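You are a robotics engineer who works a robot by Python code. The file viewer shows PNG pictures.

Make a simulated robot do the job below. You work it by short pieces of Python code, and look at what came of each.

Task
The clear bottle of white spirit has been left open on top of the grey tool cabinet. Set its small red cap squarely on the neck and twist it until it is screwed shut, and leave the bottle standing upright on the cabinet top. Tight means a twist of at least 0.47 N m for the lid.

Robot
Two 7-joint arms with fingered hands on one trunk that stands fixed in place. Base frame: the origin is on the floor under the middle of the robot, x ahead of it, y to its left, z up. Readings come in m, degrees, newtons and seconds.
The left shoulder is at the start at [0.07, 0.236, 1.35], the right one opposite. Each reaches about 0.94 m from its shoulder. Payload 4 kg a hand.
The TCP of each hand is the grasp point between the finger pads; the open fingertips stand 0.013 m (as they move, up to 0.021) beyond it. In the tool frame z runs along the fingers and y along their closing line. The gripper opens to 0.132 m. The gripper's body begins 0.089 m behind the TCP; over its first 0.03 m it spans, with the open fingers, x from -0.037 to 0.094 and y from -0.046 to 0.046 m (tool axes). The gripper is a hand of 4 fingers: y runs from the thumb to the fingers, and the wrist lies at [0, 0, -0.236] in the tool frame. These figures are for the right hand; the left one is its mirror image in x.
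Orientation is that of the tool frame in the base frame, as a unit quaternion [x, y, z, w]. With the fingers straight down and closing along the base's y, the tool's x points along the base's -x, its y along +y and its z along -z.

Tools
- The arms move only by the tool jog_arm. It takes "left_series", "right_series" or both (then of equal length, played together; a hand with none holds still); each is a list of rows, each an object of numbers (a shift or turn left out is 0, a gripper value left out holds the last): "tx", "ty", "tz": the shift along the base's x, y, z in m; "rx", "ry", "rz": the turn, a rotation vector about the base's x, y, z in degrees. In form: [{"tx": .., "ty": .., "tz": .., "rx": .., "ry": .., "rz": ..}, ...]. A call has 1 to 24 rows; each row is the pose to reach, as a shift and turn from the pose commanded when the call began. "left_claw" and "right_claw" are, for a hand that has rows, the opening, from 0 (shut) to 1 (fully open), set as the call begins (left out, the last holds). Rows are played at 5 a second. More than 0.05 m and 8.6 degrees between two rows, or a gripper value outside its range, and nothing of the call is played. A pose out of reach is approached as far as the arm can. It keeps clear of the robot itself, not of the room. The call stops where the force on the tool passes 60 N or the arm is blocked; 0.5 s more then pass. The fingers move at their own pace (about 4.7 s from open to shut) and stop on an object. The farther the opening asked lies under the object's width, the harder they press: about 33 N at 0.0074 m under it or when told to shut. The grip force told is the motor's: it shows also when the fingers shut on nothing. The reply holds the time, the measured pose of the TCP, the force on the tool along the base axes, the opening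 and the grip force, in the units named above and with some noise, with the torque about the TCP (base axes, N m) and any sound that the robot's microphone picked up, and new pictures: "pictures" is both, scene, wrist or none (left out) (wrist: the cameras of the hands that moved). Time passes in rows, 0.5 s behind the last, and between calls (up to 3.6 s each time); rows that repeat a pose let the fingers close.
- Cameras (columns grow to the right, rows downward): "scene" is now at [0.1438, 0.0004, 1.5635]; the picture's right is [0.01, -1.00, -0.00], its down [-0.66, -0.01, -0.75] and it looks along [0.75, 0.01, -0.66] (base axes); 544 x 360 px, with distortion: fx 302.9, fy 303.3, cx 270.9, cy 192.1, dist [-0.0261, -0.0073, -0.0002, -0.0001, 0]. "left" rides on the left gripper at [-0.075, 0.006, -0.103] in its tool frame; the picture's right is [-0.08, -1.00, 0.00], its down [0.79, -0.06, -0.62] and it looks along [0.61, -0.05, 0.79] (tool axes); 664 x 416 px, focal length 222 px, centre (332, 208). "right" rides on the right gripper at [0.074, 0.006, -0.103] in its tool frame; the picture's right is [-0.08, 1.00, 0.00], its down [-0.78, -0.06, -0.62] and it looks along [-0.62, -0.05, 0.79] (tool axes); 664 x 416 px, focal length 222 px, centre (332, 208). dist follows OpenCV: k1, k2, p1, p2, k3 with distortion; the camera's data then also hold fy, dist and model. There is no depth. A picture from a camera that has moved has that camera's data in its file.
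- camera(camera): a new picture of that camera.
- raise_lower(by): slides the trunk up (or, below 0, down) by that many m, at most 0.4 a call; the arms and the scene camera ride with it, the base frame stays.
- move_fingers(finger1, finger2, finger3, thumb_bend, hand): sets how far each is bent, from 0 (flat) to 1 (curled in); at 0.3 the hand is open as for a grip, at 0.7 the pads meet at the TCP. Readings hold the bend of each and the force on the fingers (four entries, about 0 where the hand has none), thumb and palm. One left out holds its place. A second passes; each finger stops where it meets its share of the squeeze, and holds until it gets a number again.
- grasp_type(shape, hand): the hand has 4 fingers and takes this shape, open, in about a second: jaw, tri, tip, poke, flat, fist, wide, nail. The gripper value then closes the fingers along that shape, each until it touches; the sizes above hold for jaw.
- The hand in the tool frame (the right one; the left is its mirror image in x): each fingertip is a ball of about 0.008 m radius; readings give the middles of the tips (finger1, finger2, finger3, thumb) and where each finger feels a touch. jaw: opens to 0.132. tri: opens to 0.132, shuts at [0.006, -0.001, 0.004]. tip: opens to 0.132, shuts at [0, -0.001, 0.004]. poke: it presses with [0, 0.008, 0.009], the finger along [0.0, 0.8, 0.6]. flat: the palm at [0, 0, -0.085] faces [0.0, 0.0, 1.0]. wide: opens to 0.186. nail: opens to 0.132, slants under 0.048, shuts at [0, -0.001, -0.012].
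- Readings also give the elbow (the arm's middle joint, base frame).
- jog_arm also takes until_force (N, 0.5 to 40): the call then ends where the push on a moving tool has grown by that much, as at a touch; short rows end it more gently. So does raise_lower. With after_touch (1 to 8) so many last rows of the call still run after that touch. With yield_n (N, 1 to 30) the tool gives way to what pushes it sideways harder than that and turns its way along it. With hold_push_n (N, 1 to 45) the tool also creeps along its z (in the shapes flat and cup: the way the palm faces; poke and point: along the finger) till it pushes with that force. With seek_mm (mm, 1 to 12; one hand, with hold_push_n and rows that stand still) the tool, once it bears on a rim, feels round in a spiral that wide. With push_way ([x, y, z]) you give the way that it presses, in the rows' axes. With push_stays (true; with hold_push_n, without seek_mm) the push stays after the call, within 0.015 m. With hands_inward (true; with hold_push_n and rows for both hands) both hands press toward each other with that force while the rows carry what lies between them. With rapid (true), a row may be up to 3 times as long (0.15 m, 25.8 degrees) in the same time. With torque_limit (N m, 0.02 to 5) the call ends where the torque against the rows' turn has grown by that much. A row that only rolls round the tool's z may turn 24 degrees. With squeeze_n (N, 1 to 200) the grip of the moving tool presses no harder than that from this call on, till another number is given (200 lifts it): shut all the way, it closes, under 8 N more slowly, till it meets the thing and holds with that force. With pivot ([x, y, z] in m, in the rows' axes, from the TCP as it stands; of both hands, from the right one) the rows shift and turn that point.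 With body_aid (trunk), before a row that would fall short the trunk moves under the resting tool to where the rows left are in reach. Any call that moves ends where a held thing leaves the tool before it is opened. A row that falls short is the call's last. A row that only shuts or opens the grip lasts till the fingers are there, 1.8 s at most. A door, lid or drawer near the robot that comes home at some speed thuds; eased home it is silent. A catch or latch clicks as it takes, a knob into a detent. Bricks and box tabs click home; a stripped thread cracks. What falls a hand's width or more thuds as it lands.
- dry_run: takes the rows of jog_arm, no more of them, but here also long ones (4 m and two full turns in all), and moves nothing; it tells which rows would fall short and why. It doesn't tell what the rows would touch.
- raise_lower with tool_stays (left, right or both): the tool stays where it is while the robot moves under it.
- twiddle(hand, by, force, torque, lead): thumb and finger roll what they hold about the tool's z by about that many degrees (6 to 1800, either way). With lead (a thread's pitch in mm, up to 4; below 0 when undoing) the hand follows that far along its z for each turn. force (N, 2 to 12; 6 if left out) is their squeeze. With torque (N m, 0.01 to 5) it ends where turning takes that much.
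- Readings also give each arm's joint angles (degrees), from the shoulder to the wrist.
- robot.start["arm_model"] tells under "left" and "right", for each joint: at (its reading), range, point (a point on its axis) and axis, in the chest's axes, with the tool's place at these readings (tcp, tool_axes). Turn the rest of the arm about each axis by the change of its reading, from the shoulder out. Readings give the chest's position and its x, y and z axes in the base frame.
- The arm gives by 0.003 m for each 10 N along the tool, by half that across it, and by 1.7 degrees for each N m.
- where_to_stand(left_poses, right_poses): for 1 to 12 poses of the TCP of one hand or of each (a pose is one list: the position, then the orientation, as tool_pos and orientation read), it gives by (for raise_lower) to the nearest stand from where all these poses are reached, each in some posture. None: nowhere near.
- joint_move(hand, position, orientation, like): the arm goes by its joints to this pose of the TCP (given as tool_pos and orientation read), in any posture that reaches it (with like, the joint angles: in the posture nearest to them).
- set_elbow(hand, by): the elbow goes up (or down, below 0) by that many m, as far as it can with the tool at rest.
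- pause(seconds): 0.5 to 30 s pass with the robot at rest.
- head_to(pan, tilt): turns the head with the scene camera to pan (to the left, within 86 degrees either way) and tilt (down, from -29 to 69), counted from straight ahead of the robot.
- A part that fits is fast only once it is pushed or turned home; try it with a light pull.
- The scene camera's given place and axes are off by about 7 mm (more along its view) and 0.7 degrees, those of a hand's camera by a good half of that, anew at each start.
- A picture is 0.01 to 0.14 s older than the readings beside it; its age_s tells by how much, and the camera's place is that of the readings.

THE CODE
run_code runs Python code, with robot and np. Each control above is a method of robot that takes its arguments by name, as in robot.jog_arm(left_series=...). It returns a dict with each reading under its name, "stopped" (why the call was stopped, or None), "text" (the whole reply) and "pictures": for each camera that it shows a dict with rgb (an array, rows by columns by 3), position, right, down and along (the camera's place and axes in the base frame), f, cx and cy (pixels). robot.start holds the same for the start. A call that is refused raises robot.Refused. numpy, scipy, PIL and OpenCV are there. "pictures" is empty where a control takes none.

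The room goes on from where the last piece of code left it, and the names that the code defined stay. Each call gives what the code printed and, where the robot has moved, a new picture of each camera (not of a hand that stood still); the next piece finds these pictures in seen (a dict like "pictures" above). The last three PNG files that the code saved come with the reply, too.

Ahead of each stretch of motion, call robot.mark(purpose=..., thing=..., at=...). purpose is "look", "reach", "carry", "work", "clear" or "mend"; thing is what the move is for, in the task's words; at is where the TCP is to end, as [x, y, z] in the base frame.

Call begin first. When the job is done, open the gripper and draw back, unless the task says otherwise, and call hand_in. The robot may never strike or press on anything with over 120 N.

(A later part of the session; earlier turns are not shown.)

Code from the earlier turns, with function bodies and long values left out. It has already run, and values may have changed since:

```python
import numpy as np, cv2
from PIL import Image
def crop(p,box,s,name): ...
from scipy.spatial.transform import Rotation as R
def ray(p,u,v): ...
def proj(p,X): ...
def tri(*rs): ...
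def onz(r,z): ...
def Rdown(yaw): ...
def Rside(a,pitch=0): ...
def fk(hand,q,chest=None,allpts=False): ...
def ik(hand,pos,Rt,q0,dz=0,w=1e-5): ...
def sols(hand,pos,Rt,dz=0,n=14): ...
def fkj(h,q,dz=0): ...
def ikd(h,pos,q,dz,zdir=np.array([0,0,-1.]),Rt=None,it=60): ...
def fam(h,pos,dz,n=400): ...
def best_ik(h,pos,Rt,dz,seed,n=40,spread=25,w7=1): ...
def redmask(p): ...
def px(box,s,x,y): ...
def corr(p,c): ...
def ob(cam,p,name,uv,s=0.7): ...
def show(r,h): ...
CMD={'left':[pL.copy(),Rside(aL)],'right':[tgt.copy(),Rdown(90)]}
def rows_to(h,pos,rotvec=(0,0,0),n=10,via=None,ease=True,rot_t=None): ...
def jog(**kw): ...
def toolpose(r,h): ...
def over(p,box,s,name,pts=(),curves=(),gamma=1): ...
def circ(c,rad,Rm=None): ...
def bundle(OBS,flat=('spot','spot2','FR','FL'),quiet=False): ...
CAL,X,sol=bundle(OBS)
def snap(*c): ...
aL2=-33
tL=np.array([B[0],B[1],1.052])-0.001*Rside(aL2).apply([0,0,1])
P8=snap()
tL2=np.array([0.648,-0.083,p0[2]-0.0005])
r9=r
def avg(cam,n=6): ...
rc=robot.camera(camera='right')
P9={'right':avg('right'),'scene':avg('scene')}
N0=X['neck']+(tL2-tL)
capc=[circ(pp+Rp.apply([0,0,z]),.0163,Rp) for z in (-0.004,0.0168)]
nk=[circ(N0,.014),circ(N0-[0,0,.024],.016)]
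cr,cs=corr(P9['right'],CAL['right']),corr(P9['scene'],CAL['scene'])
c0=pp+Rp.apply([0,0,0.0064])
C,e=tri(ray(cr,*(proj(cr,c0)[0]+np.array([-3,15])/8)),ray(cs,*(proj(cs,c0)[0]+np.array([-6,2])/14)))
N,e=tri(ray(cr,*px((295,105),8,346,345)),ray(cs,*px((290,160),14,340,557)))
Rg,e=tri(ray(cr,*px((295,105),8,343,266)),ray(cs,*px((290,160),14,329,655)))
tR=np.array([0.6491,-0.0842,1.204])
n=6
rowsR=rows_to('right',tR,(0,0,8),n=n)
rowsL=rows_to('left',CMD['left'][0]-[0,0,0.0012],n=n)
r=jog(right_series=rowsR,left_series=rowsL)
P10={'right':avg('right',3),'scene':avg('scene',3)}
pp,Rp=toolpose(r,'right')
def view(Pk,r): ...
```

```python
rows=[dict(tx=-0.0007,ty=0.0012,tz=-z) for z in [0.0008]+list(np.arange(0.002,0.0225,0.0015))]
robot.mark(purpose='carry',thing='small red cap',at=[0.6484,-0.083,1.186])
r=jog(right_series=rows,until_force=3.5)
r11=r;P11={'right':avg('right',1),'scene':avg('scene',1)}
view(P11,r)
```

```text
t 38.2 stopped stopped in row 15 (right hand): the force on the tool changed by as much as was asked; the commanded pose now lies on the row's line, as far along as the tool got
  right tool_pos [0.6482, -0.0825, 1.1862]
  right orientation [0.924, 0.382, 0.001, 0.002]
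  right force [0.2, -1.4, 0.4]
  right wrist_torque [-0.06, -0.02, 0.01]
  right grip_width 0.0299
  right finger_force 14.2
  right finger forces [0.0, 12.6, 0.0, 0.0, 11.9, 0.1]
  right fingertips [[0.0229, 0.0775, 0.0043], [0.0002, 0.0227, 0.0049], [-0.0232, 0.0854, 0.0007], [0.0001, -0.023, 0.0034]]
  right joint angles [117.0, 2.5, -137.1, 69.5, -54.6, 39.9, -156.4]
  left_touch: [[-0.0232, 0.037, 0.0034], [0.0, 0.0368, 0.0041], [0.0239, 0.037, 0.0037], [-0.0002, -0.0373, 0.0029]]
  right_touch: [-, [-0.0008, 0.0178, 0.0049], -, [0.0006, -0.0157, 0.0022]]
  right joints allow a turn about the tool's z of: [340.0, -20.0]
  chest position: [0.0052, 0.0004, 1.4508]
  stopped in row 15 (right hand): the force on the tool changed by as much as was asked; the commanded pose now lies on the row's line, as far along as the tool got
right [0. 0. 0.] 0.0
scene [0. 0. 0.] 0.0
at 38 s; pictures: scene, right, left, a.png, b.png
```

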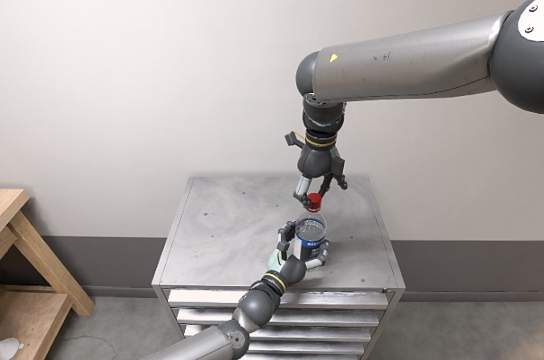

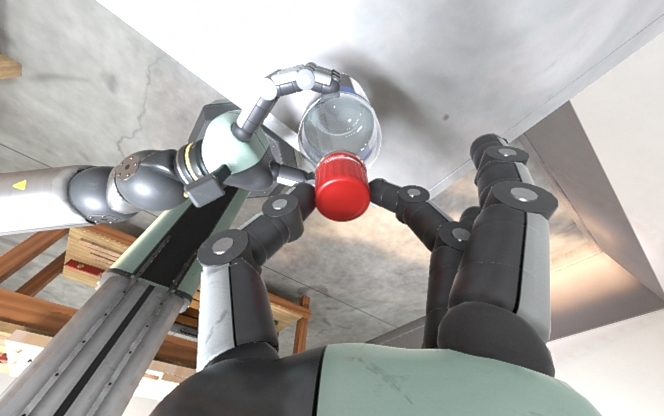

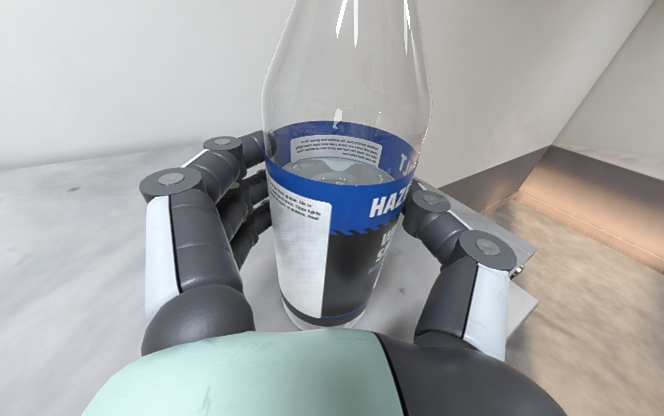

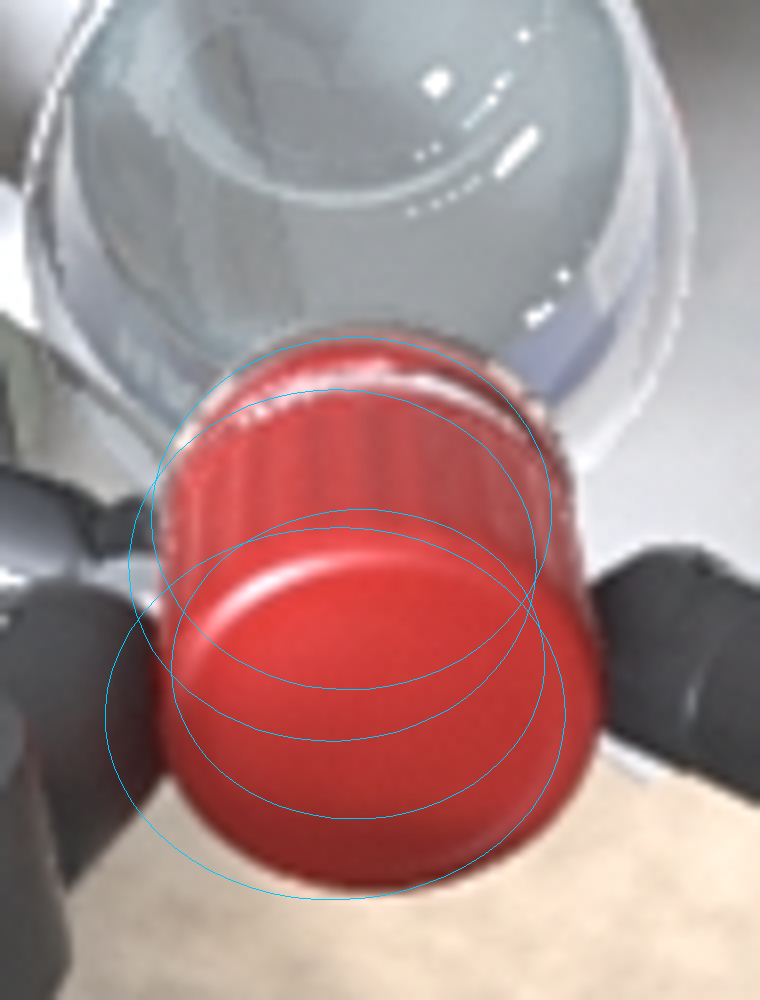

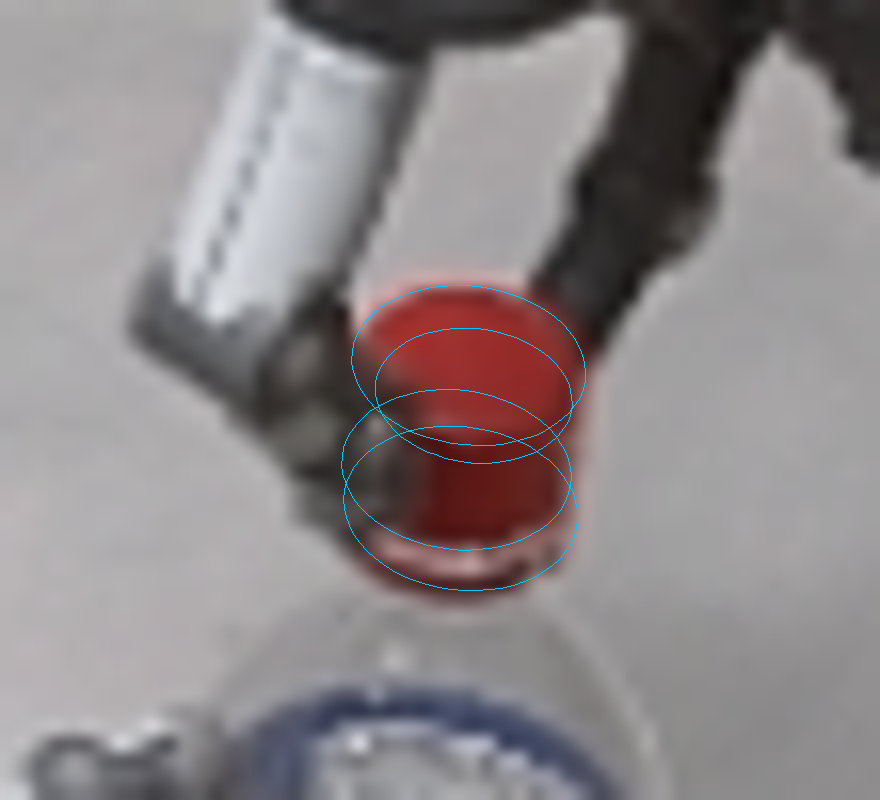

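```python
ang=np.cumsum([6,11]+[15]*11+[12,10,8])
rows=[dict(tx=0.0001,ty=-0.0005,rz=-float(a)) for a in ang]
robot.mark(purpose='work',thing='small red cap',at=[0.6485,-0.0835,1.184])
r=jog(right_series=rows,hold_push_n=4,torque_limit=0.45,squeeze_n=30,right_claw=0.0)
print(r['left_force'],r['left_wrist_torque'],r['left_fingertips'])
def yaw(r): 
    y=R.from_quat(r['right_orientation']).apply([0,1,0]);return round(float(np.degrees(np.arctan2(-y[0],y[1]))),1)
print('yaw',yaw(r))
r12=r;P12={'right':avg('right',1),'scene':avg('scene',1)}
crop(P12['right'],(295,110,390,235),8,'a.png');crop(P12['scene'],(285,175,340,225),16,'b.png')
```

```text
t 41.9 stopped None
  right tool_pos [0.6489, -0.0825, 1.1835]
  right orientation [-0.113, 0.994, 0.0, -0.003]
  right force [0.6, -0.9, 3.2]
  right wrist_torque [0.12, 0.04, 0.04]
  right grip_width 0.0296
  right finger_force 30.8
  right finger forces [0.0, 28.0, 0.0, 0.0, 28.5, 0.0]
  right fingertips [[0.0237, 0.0779, 0.0031], [0.0002, 0.0227, 0.0049], [-0.0229, 0.0885, -0.0023], [-0.0001, -0.0222, 0.0029]]
  right joint angles [101.5, 7.3, -105.4, 56.1, -85.0, 17.2, 35.1]
  left_touch: [[-0.023, 0.0371, 0.0043], [0.0001, 0.0371, 0.0042], [0.0228, 0.0375, 0.0042], [0.0, -0.0371, 0.0031]]
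  right_touch: [-, [-0.0005, 0.0174, 0.0061], -, [-0.0001, -0.0164, 0.0017]]
  right joints allow a turn about the tool's z of: [130.0, -230.0]
  chest position: [0.0051, 0.0006, 1.4509]
[0.6, 1.2, -4.5] [-0.04, 0.03, -0.06] [[-0.0237, 0.0417, 0.0061], [-0.0006, 0.0425, 0.005], [0.0226, 0.0421, 0.0054], [0.0005, -0.0436, 0.0041]]
yaw 13.0
right [0. 0. 0.] 0.0
scene [0. 0. 0.] 0.0
at 42 s; pictures: scene, right, left, a.png, b.png
```

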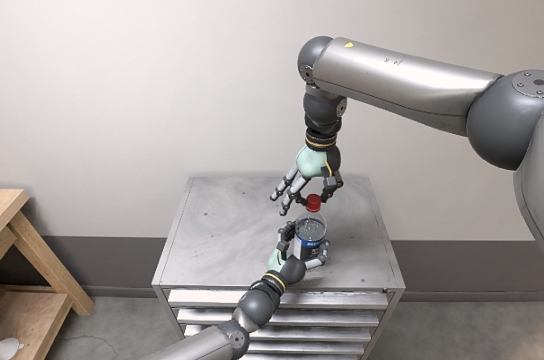

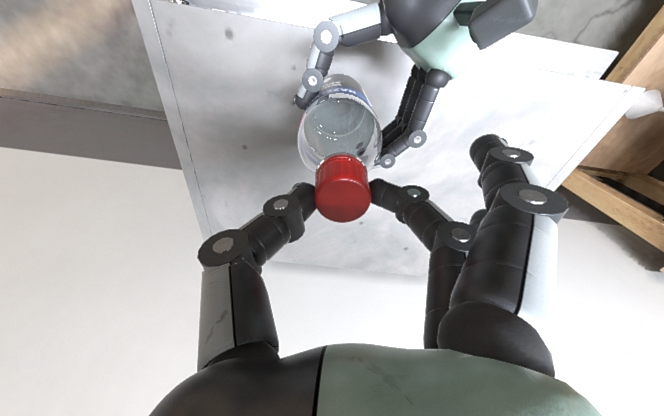

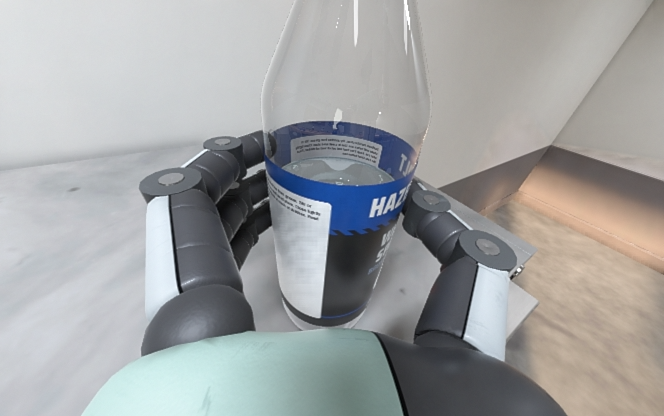

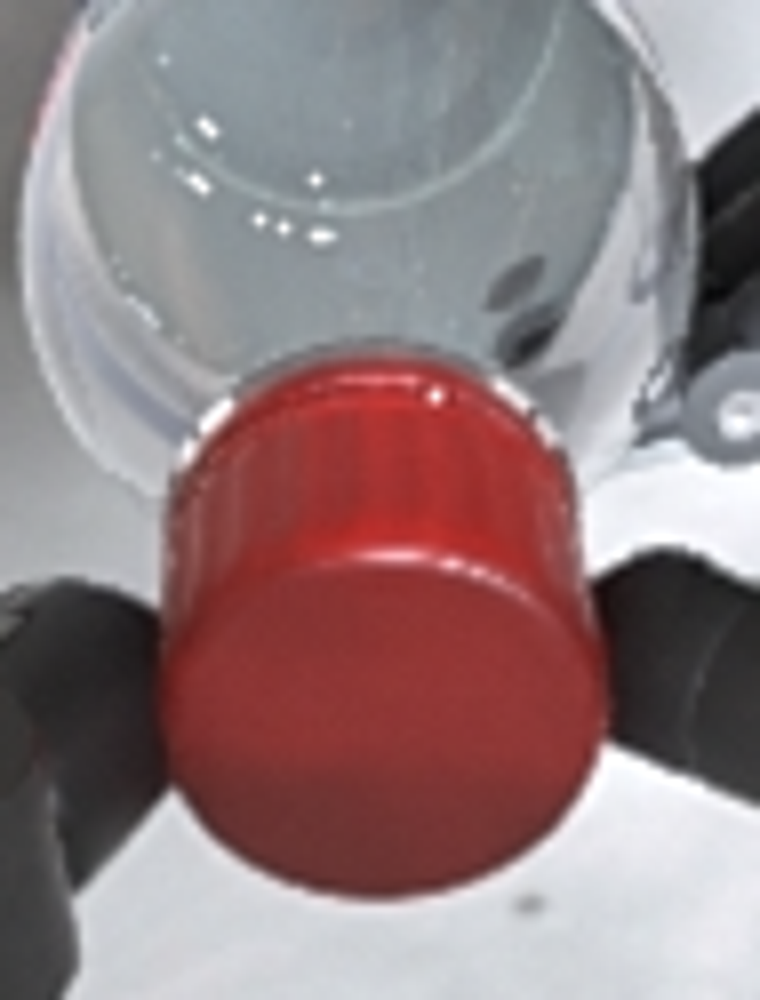

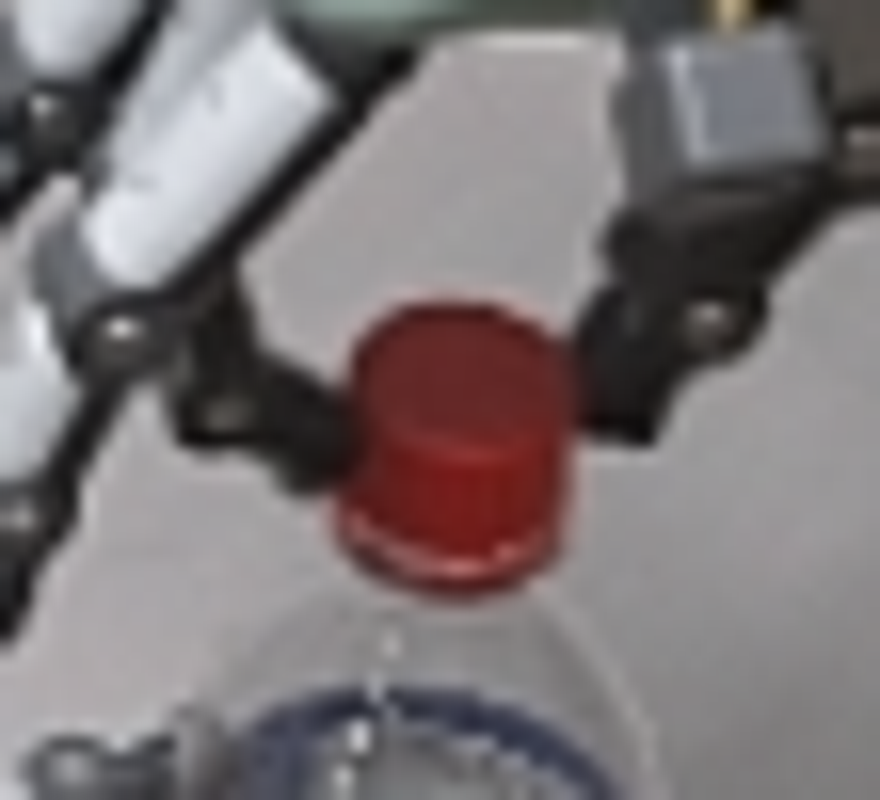

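```python
ang=np.cumsum([8]*5+[5]*17)
rows=[dict(rz=-float(a)) for a in ang]
print(robot.dry_run(right_series=rows)['text'])
robot.mark(purpose='work',thing='small red cap',at=[0.6485,-0.083,1.1825])
r=jog(right_series=rows,hold_push_n=4,torque_limit=0.56)
print(r['left_force'],r['left_wrist_torque'],r['left_fingertips'])
print('yaw',yaw(r))
r13=r;P13={'right':avg('right',1),'scene':avg('scene',1)}
crop(P13['right'],(295,110,390,235),8,'a.png');crop(P13['scene'],(285,175,340,225),16,'b.png')
```

```text
every row is in reach
right fingertips at the last pose, as now bent (base frame): [[0.73, -0.091, 1.179], [0.669, -0.092, 1.177], [0.722, -0.138, 1.184], [0.628, -0.075, 1.179]]
t 45.4 stopped stopped in row 11 (right hand): the torque grew by the amount asked; the commanded pose is now the measured one
  right tool_pos [0.6481, -0.0822, 1.183]
  right orientation [0.421, 0.907, 0.002, -0.001]
  right force [-0.3, 1.3, 1.3]
  right wrist_torque [0.0, -0.01, 0.34]
  right grip_width 0.0294
  right finger_force 30.0
  right finger forces [0.0, 29.4, 0.0, 0.1, 30.1, 0.0]
  right fingertips [[0.0237, 0.0779, 0.0031], [0.0002, 0.0227, 0.0049], [-0.023, 0.0781, 0.0028], [-0.0001, -0.0222, 0.0029]]
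  right joint angles [101.6, 8.1, -104.9, 57.8, -84.5, 16.7, 98.8]
  left_touch: [[-0.0226, 0.0375, 0.003], [-0.0001, 0.0373, 0.0035], [0.0234, 0.0372, 0.0032], [0.0003, -0.0349, 0.0004]]
  right_touch: [-, [0.0, 0.0177, 0.0049], -, [-0.0001, -0.0157, 0.0024]]
  right joints allow a turn about the tool's z of: [70.0, -300.0]
  chest position: [0.0056, 0.0008, 1.4508]
  stopped in row 11 (right hand): the torque grew by the amount asked; the commanded pose is now the measured one
[0.2, -0.3, -3.9] [-0.07, 0.13, -0.3] [[-0.0229, 0.0419, 0.0062], [-0.0006, 0.0425, 0.005], [0.0226, 0.0421, 0.0054], [0.0008, -0.041, 0.0034]]
yaw -49.8
right [0. 0. 0.] 0.0
scene [0. 0. 0.] 0.0
at 45 s; pictures: scene, right, left, a.png, b.png
```

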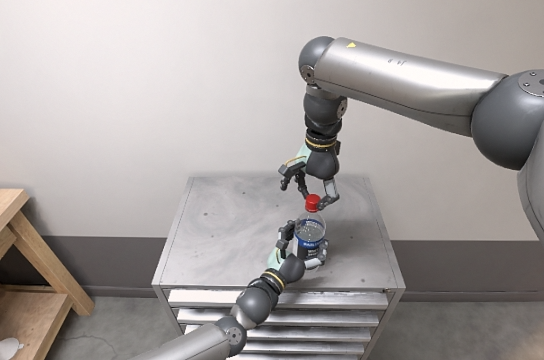

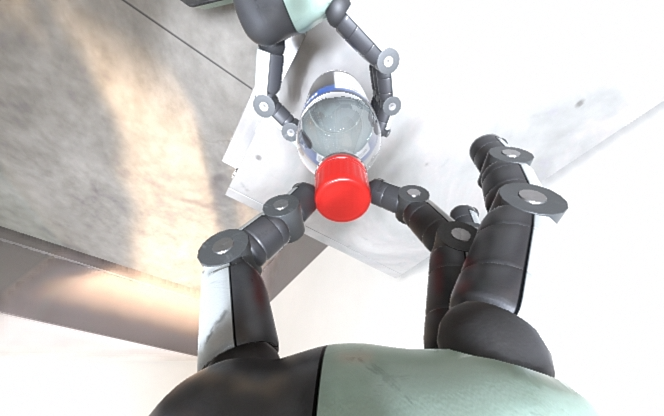

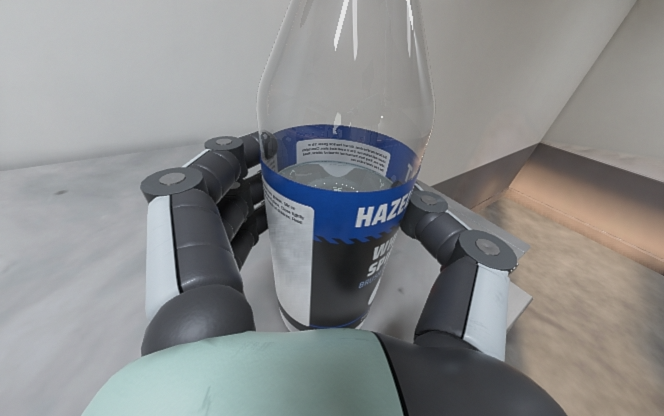

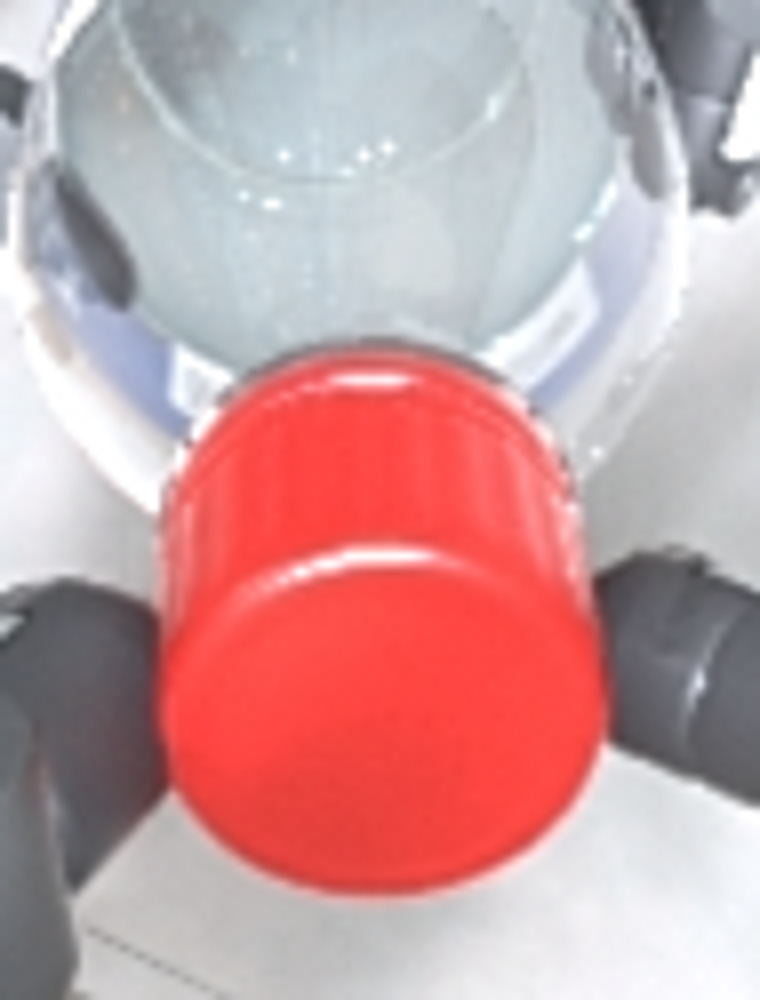

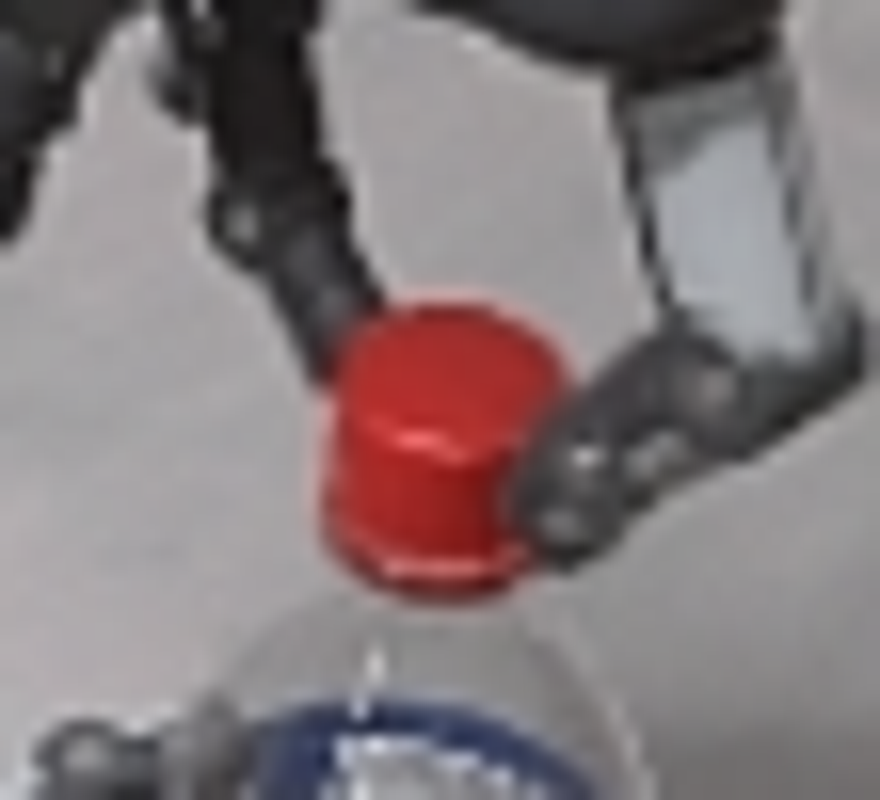

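```python
for rr in (r11,r12,r13):
    print(rr['left_tool_pos'],(R.from_quat(rr['left_orientation'])*Rside(aL2).inv()).as_rotvec(degrees=True).round(2),rr['left_grip_width'],rr['left_finger_force'],rr['left_finger forces'],rr['left_joint angles'])
print(r13['text'])
PL=avg('left',1)
a=np.concatenate([P9L['rgb'][:, 220:470] if 'P9L' in globals() else P8['left']['rgb'][:,220:470],PL['rgb'][:,220:470]],1)
Image.fromarray(a).resize((1250,1040),Image.BICUBIC).save('a.png')
a=np.concatenate([P12['scene']['rgb'][180:300,255:345],P13['scene']['rgb'][180:300,255:345]],1)
Image.fromarray(a).resize((180*7,120*7),Image.BICUBIC).save('b.png')
```

```text
[0.6477, -0.0831, 1.0517] [-0.16  0.3  -0.13] 0.0681 24.9 [8.1, 8.2, 8.3, 0.1, 25.2, 0.0] [24.3, 16.1, -66.6, 79.4, 27.1, -0.9, 122.1]
[0.6479, -0.0828, 1.0519] [-0.19  0.22 -0.1 ] 0.0681 25.2 [8.5, 8.4, 8.2, 0.0, 25.2, 0.1] [24.3, 16.1, -66.6, 79.3, 27.1, -0.8, 122.2]
[0.6493, -0.0841, 1.0518] [-0.33  0.6  -1.72] 0.0651 24.5 [8.4, 8.1, 7.8, 0.0, 22.5, 0.1] [25.0, 16.8, -66.6, 79.4, 25.1, -0.2, 123.4]
time: 45.4
left_tool_pos: [0.6493, -0.0841, 1.0518]
left_orientation: [0.208, 0.678, -0.214, 0.672]
left_force: [0.2, -0.3, -3.9]
left_wrist_torque: [-0.07, 0.13, -0.3]
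left_grip_width: 0.0651
left_finger_force: 24.5
left_shape: jaw
left_bend: [0.5, 0.5, 0.5, 0.5]
left_finger forces: [8.4, 8.1, 7.8, 0.0, 22.5, 0.1]
left_fingertips: [[-0.0229, 0.0419, 0.0062], [-0.0006, 0.0425, 0.005], [0.0226, 0.0421, 0.0054], [0.0008, -0.041, 0.0034]]
left_touch: [[-0.0226, 0.0375, 0.003], [-0.0001, 0.0373, 0.0035], [0.0234, 0.0372, 0.0032], [0.0003, -0.0349, 0.0004]]
left_joint angles: [25.0, 16.8, -66.6, 79.4, 25.1, -0.2, 123.4]
left_elbow: [0.2258, 0.3081, 1.1478]
right_tool_pos: [0.6481, -0.0822, 1.183]
right_orientation: [0.421, 0.907, 0.002, -0.001]
right_force: [-0.3, 1.3, 1.3]
right_wrist_torque: [0.0, -0.01, 0.34]
right_grip_width: 0.0294
right_finger_force: 30.0
right_shape: tip
right_bend: [0.27, 0.62, 0.26, 0.61]
right_finger forces: [0.0, 29.4, 0.0, 0.1, 30.1, 0.0]
right_fingertips: [[0.0237, 0.0779, 0.0031], [0.0002, 0.0227, 0.0049], [-0.023, 0.0781, 0.0028], [-0.0001, -0.0222, 0.0029]]
right_touch: [-, [0.0, 0.0177, 0.0049], -, [-0.0001, -0.0157, 0.0024]]
right_joint angles: [101.6, 8.1, -104.9, 57.8, -84.5, 16.7, 98.8]
right_elbow: [0.415, -0.2542, 1.5121]
right joints allow a turn about the tool's z of: [70.0, -300.0]
trunk travel left (down, up): [-0.93, 0.01]
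chest position: [0.0056, 0.0008, 1.4508]
chest axes: [[1.0, 0.0, -0.0043], [0.0, 1.0, -0.0003], [0.0043, 0.0003, 1.0]]
head pan, tilt: [0.8, 41.4]
stopped in row 11 (right hand): the torque grew by the amount asked; the commanded pose is now the measured one
left [0. 0. 0.] 0.0
at 45 s; pictures: a.png, b.png
```

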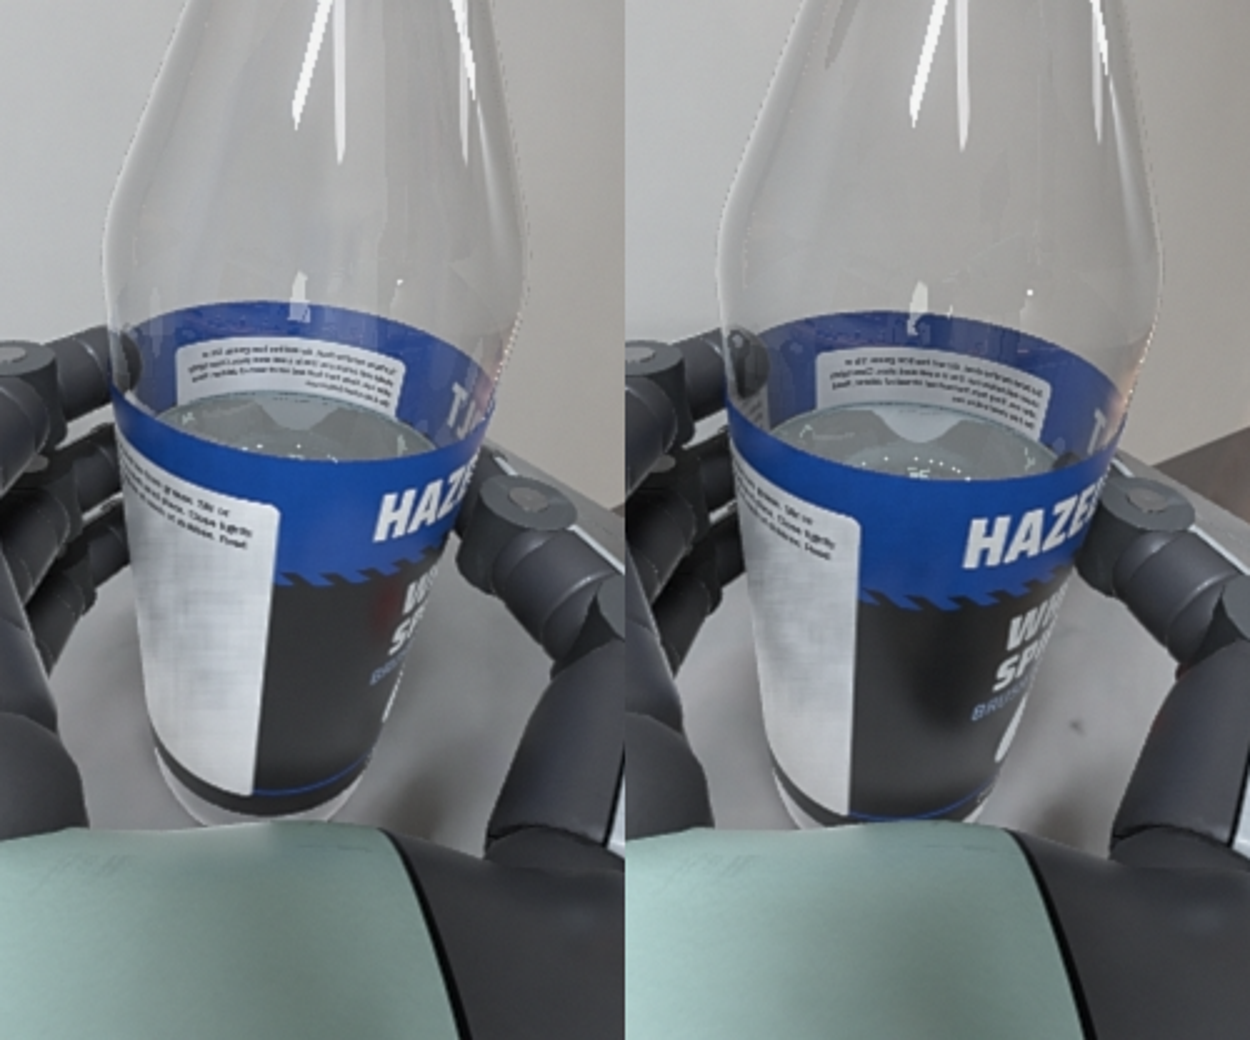

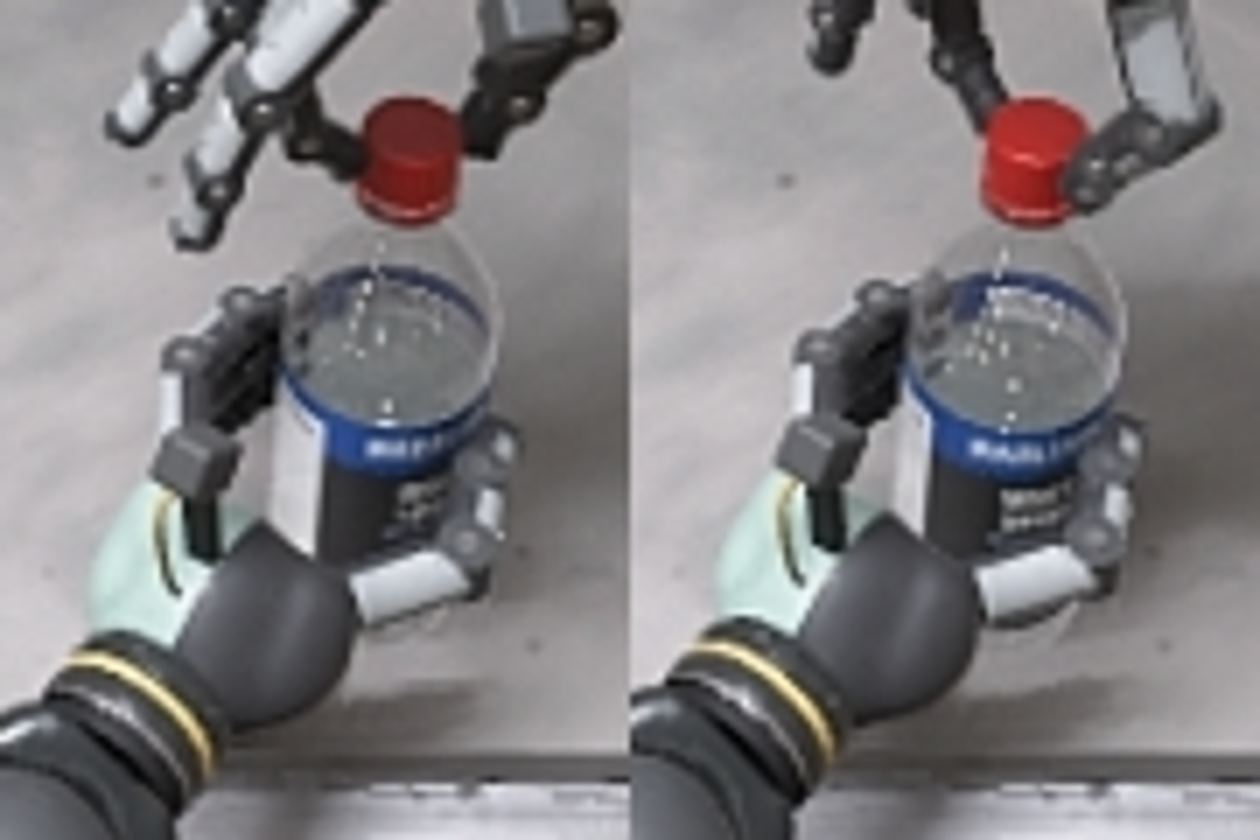

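```python
ang=[0,0.2,0.8,1.4,2.0,2.5]
rowsR=[dict(rz=-float(a)) for a in ang];rowsL=[dict(tz=0.0) for a in ang]
robot.mark(purpose='work',thing='small red cap',at=[0.6482,-0.0825,1.183])
r=jog(right_series=rowsR,left_series=rowsL,torque_limit=0.42,squeeze_n=36,left_claw=0.0,right_claw=0.0)
print('yaw',yaw(r))
r14=r;P14={'right':avg('right',1),'scene':avg('scene',1),'left':avg('left',1)}
a=np.concatenate([PL['rgb'][:,220:470],P14['left']['rgb'][:,220:470]],1)
Image.fromarray(a).resize((1250,1040),Image.BICUBIC).save('a.png')
```

```text
t 47.0 stopped None
  left tool_pos [0.649, -0.0839, 1.0518]
  left orientation [0.209, 0.678, -0.215, 0.672]
  left force [1.5, 0.5, -4.9]
  left wrist_torque [-0.05, 0.08, -0.57]
  left grip_width 0.064
  left finger_force 32.5
  left finger forces [11.5, 11.4, 11.5, 0.0, 30.7, 0.0]
  left fingertips [[-0.0228, 0.0411, 0.0048], [0.0, 0.0405, 0.005], [0.0226, 0.0413, 0.0051], [0.0008, -0.041, 0.0034]]
  left joint angles [25.1, 17.0, -66.6, 79.5, 24.9, -0.1, 123.6]
  left_touch: [[-0.0241, 0.037, 0.0034], [0.0002, 0.0362, 0.0027], [0.0231, 0.0357, 0.0033], [-0.0006, -0.0349, 0.0016]]
  right_touch: [-, [-0.0009, 0.0177, 0.0039], -, [0.0012, -0.0164, 0.0032]]
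  left joints allow a turn about the tool's z of: [340.0, -90.0]
  right joints allow a turn about the tool's z of: [70.0, -300.0]
  chest position: [0.0063, -0.0006, 1.4504]
t 47.0 stopped None
  right tool_pos [0.6472, -0.0815, 1.183]
  right orientation [0.439, 0.898, 0.001, -0.001]
  right force [-0.8, 0.6, 1.2]
  right wrist_torque [0.05, -0.04, 0.55]
  right grip_width 0.0297
  right finger_force 32.9
  right finger forces [0.0, 33.2, 0.0, 0.1, 34.0, 0.0]
  right fingertips [[0.0237, 0.0779, 0.0031], [0.0002, 0.0227, 0.0049], [-0.023, 0.0781, 0.0028], [-0.0001, -0.0222, 0.0029]]
  right joint angles [105.4, 7.3, -113.1, 60.6, -78.7, 23.5, 104.8]
  left_touch: [[-0.0241, 0.037, 0.0034], [0.0002, 0.0362, 0.0027], [0.0231, 0.0357, 0.0033], [-0.0006, -0.0349, 0.0016]]
  right_touch: [-, [-0.0009, 0.0177, 0.0039], -, [0.0012, -0.0164, 0.0032]]
  left joints allow a turn about the tool's z of: [340.0, -90.0]
  right joints allow a turn about the tool's z of: [70.0, -300.0]
  chest position: [0.0063, -0.0006, 1.4504]
yaw -52.1
right [0. 0. 0.] 0.0
scene [0. 0. 0.] 0.0
left [0. 0. 0.] 0.0
at 47 s; pictures: scene, a.png
```

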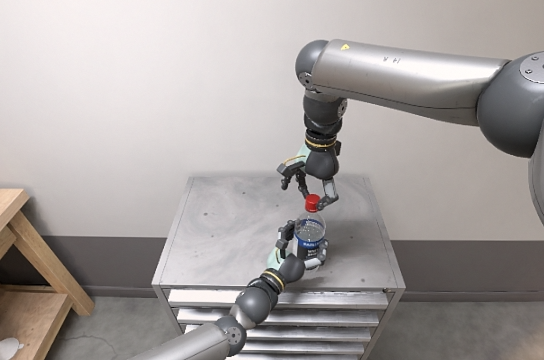

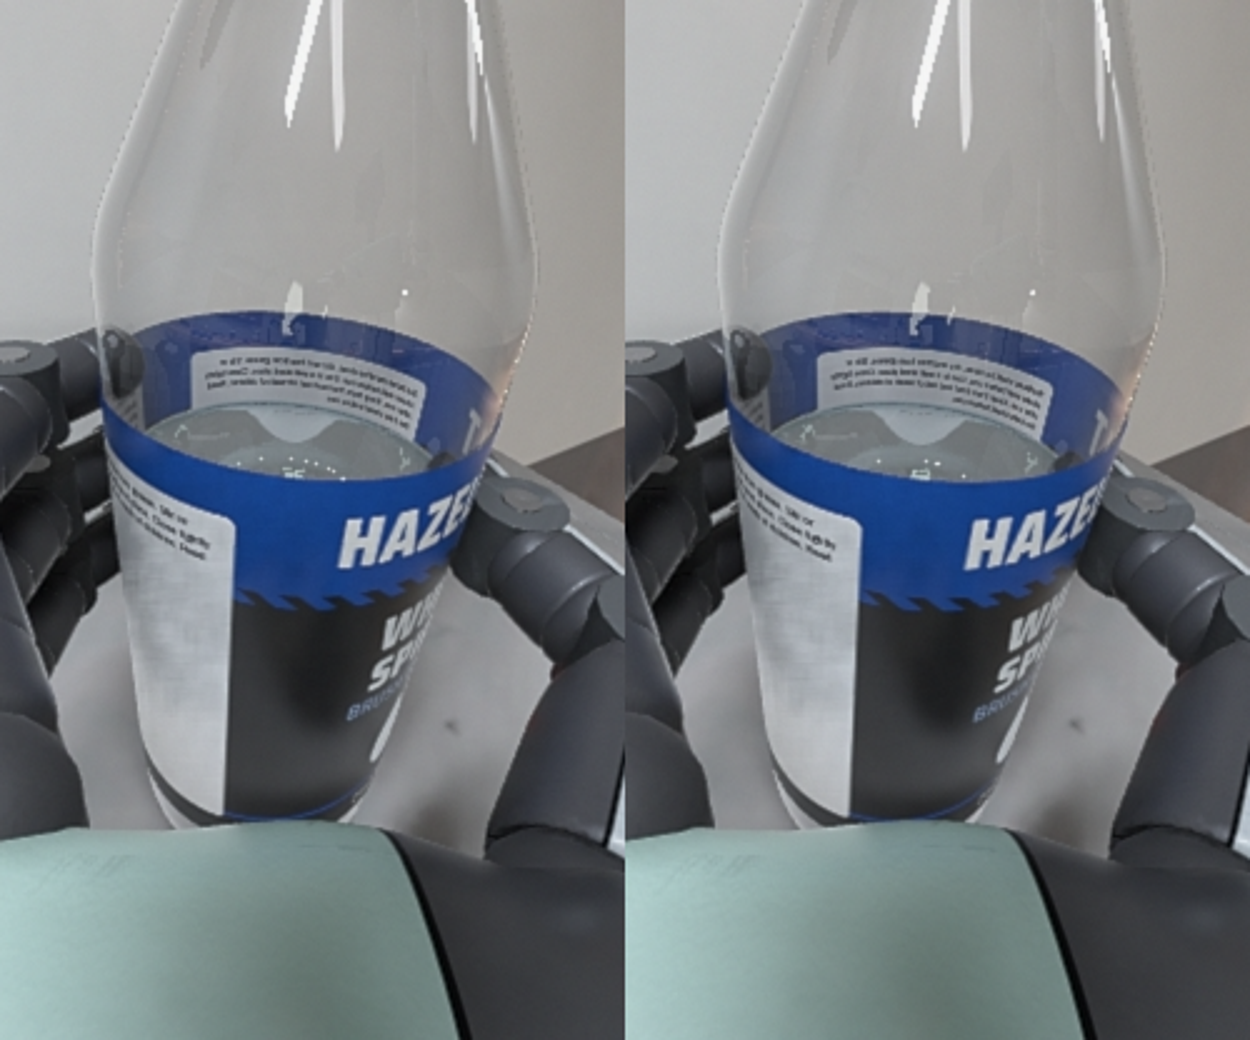

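```python
tR=np.array([0.59,-0.21,1.27])
p0=CMD['right'][0]
rowsR=[dict(tz=0.0),dict(tz=0.0),dict(tz=0.001)]+rows_to('right',tR,(0,0,25),n=10,via=[p0+[0,0,0.06],p0+[-0.01,-0.03,0.085]],rot_t=lambda t:t*t)
rowsL=[dict(tz=-0.001*min(1,i/5)) for i in range(len(rowsR))]
print(robot.dry_run(right_series=rowsR,left_series=rowsL)['text'])
robot.mark(purpose='clear',thing='small red cap',at=tR.tolist())
r=jog(right_series=rowsR,left_series=rowsL,right_claw=0.6)
```

```text
every row is in reach
left fingertips at the last pose, as now bent (base frame): [[0.676, -0.052, 1.074], [0.676, -0.052, 1.051], [0.676, -0.052, 1.028], [0.629, -0.119, 1.051]]
right fingertips at the last pose, as now bent (base frame): [[0.606, -0.131, 1.267], [0.6, -0.191, 1.265], [0.647, -0.152, 1.267], [0.579, -0.23, 1.267]]
t 51.7 stopped None
  left tool_pos [0.6489, -0.0838, 1.0514]
  left orientation [0.204, 0.678, -0.209, 0.674]
  left force [-1.2, -0.4, 0.7]
  left wrist_torque [-0.02, 0.0, 0.02]
  left grip_width 0.0641
  left finger_force 32.9
  left finger forces [10.6, 10.5, 10.7, 0.1, 32.6, 0.0]
  left fingertips [[-0.0228, 0.0411, 0.0048], [0.0, 0.0405, 0.005], [0.0226, 0.0413, 0.0051], [0.0003, -0.0422, 0.0028]]
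  left joint angles [24.7, 16.4, -66.5, 79.0, 26.0, -0.1, 122.9]
  left_touch: [[-0.0228, 0.0354, 0.0024], [0.0005, 0.0357, 0.0028], [0.0225, 0.0363, 0.0031], [0.0001, -0.0358, -0.0006]]
  left joints allow a turn about the tool's z of: [340.0, -90.0]
  right joints allow a turn about the tool's z of: [90.0, -260.0]
  chest position: [0.005, -0.001, 1.4511]
t 51.7 stopped None
  right tool_pos [0.5879, -0.2089, 1.2703]
  right orientation [0.243, 0.97, 0.003, 0.001]
  right force [-0.3, 1.4, -0.3]
  right wrist_torque [-0.02, 0.01, 0.02]
  right grip_width 0.0785
  right finger_force 0.0
  right finger forces [0.0, 0.0, 0.0, 0.0, 0.0, 0.1]
  right fingertips [[0.024, 0.1034, -0.0124], [0.001, 0.0466, 0.0052], [-0.022, 0.1011, -0.0098], [0.0007, -0.0491, 0.0041]]
  right joint angles [126.2, 27.2, -125.6, 88.7, -73.2, 31.8, 84.5]
  left_touch: [[-0.0228, 0.0354, 0.0024], [0.0005, 0.0357, 0.0028], [0.0225, 0.0363, 0.0031], [0.0001, -0.0358, -0.0006]]
  left joints allow a turn about the tool's z of: [340.0, -90.0]
  right joints allow a turn about the tool's z of: [90.0, -260.0]
  chest position: [0.005, -0.001, 1.4511]
at 52 s; pictures: scene, right, left
```

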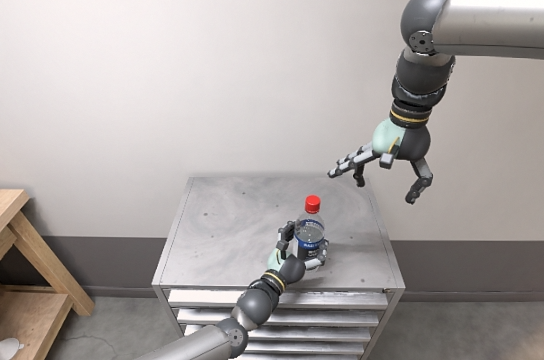

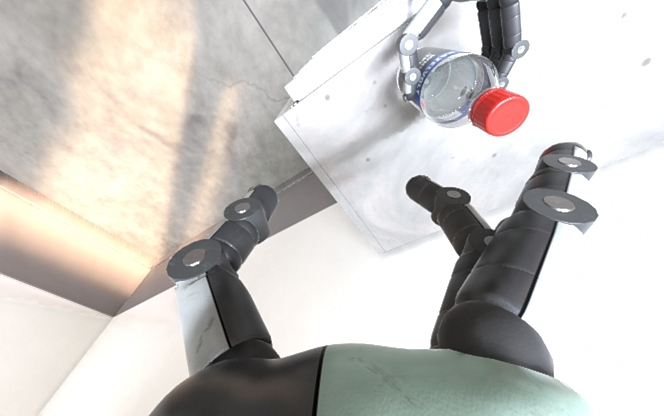

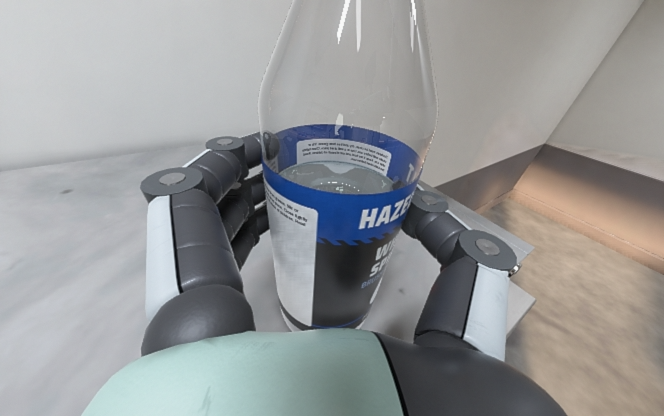

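```python
p0=CMD['left'][0];dz=Rside(aL2).apply([0,0,1])
tL=p0-0.15*dz+[0,0.02,0.07]
rowsL=[dict(tz=0.0)]*7+rows_to('left',tL,n=11,via=[p0-0.09*dz])
print(robot.dry_run(left_series=rowsL)['text'])
robot.mark(purpose='clear',thing='bottle of white spirit',at=tL.tolist())
r=jog(left_series=rowsL,left_claw=1.0)
PF=snap()
crop(PF['left'],(260,0,400,310),4,'a.png');crop(PF['scene'],(270,180,360,295),8,'b.png');crop(PF['right'],(380,20,560,160),6,'c.png')
```

```text
every row is in reach
left fingertips at the last pose, as now bent (base frame): [[0.55, 0.05, 1.144], [0.55, 0.05, 1.121], [0.55, 0.049, 1.098], [0.502, -0.018, 1.121]]
t 58.1 stopped None
  left tool_pos [0.5242, 0.0192, 1.121]
  left orientation [0.206, 0.678, -0.21, 0.673]
  left force [0.0, 1.3, 0.4]
  left wrist_torque [0.0, 0.03, 0.0]
  left grip_width 0.132
  left finger_force 0.1
  left finger forces [0.0, 0.0, 0.1, 0.1, 0.0, 0.1]
  left fingertips [[-0.0227, 0.0738, 0.0045], [0.0, 0.0743, 0.0058], [0.0226, 0.0736, 0.005], [-0.0008, -0.0757, 0.0036]]
  left joint angles [11.6, 41.4, -65.9, 116.0, 32.0, -8.0, 117.2]
  left joints allow a turn about the tool's z of: [300.0, -60.0]
  chest position: [0.0037, -0.0003, 1.4504]
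at 58 s; pictures: scene, left, a.png, b.png, c.png
```

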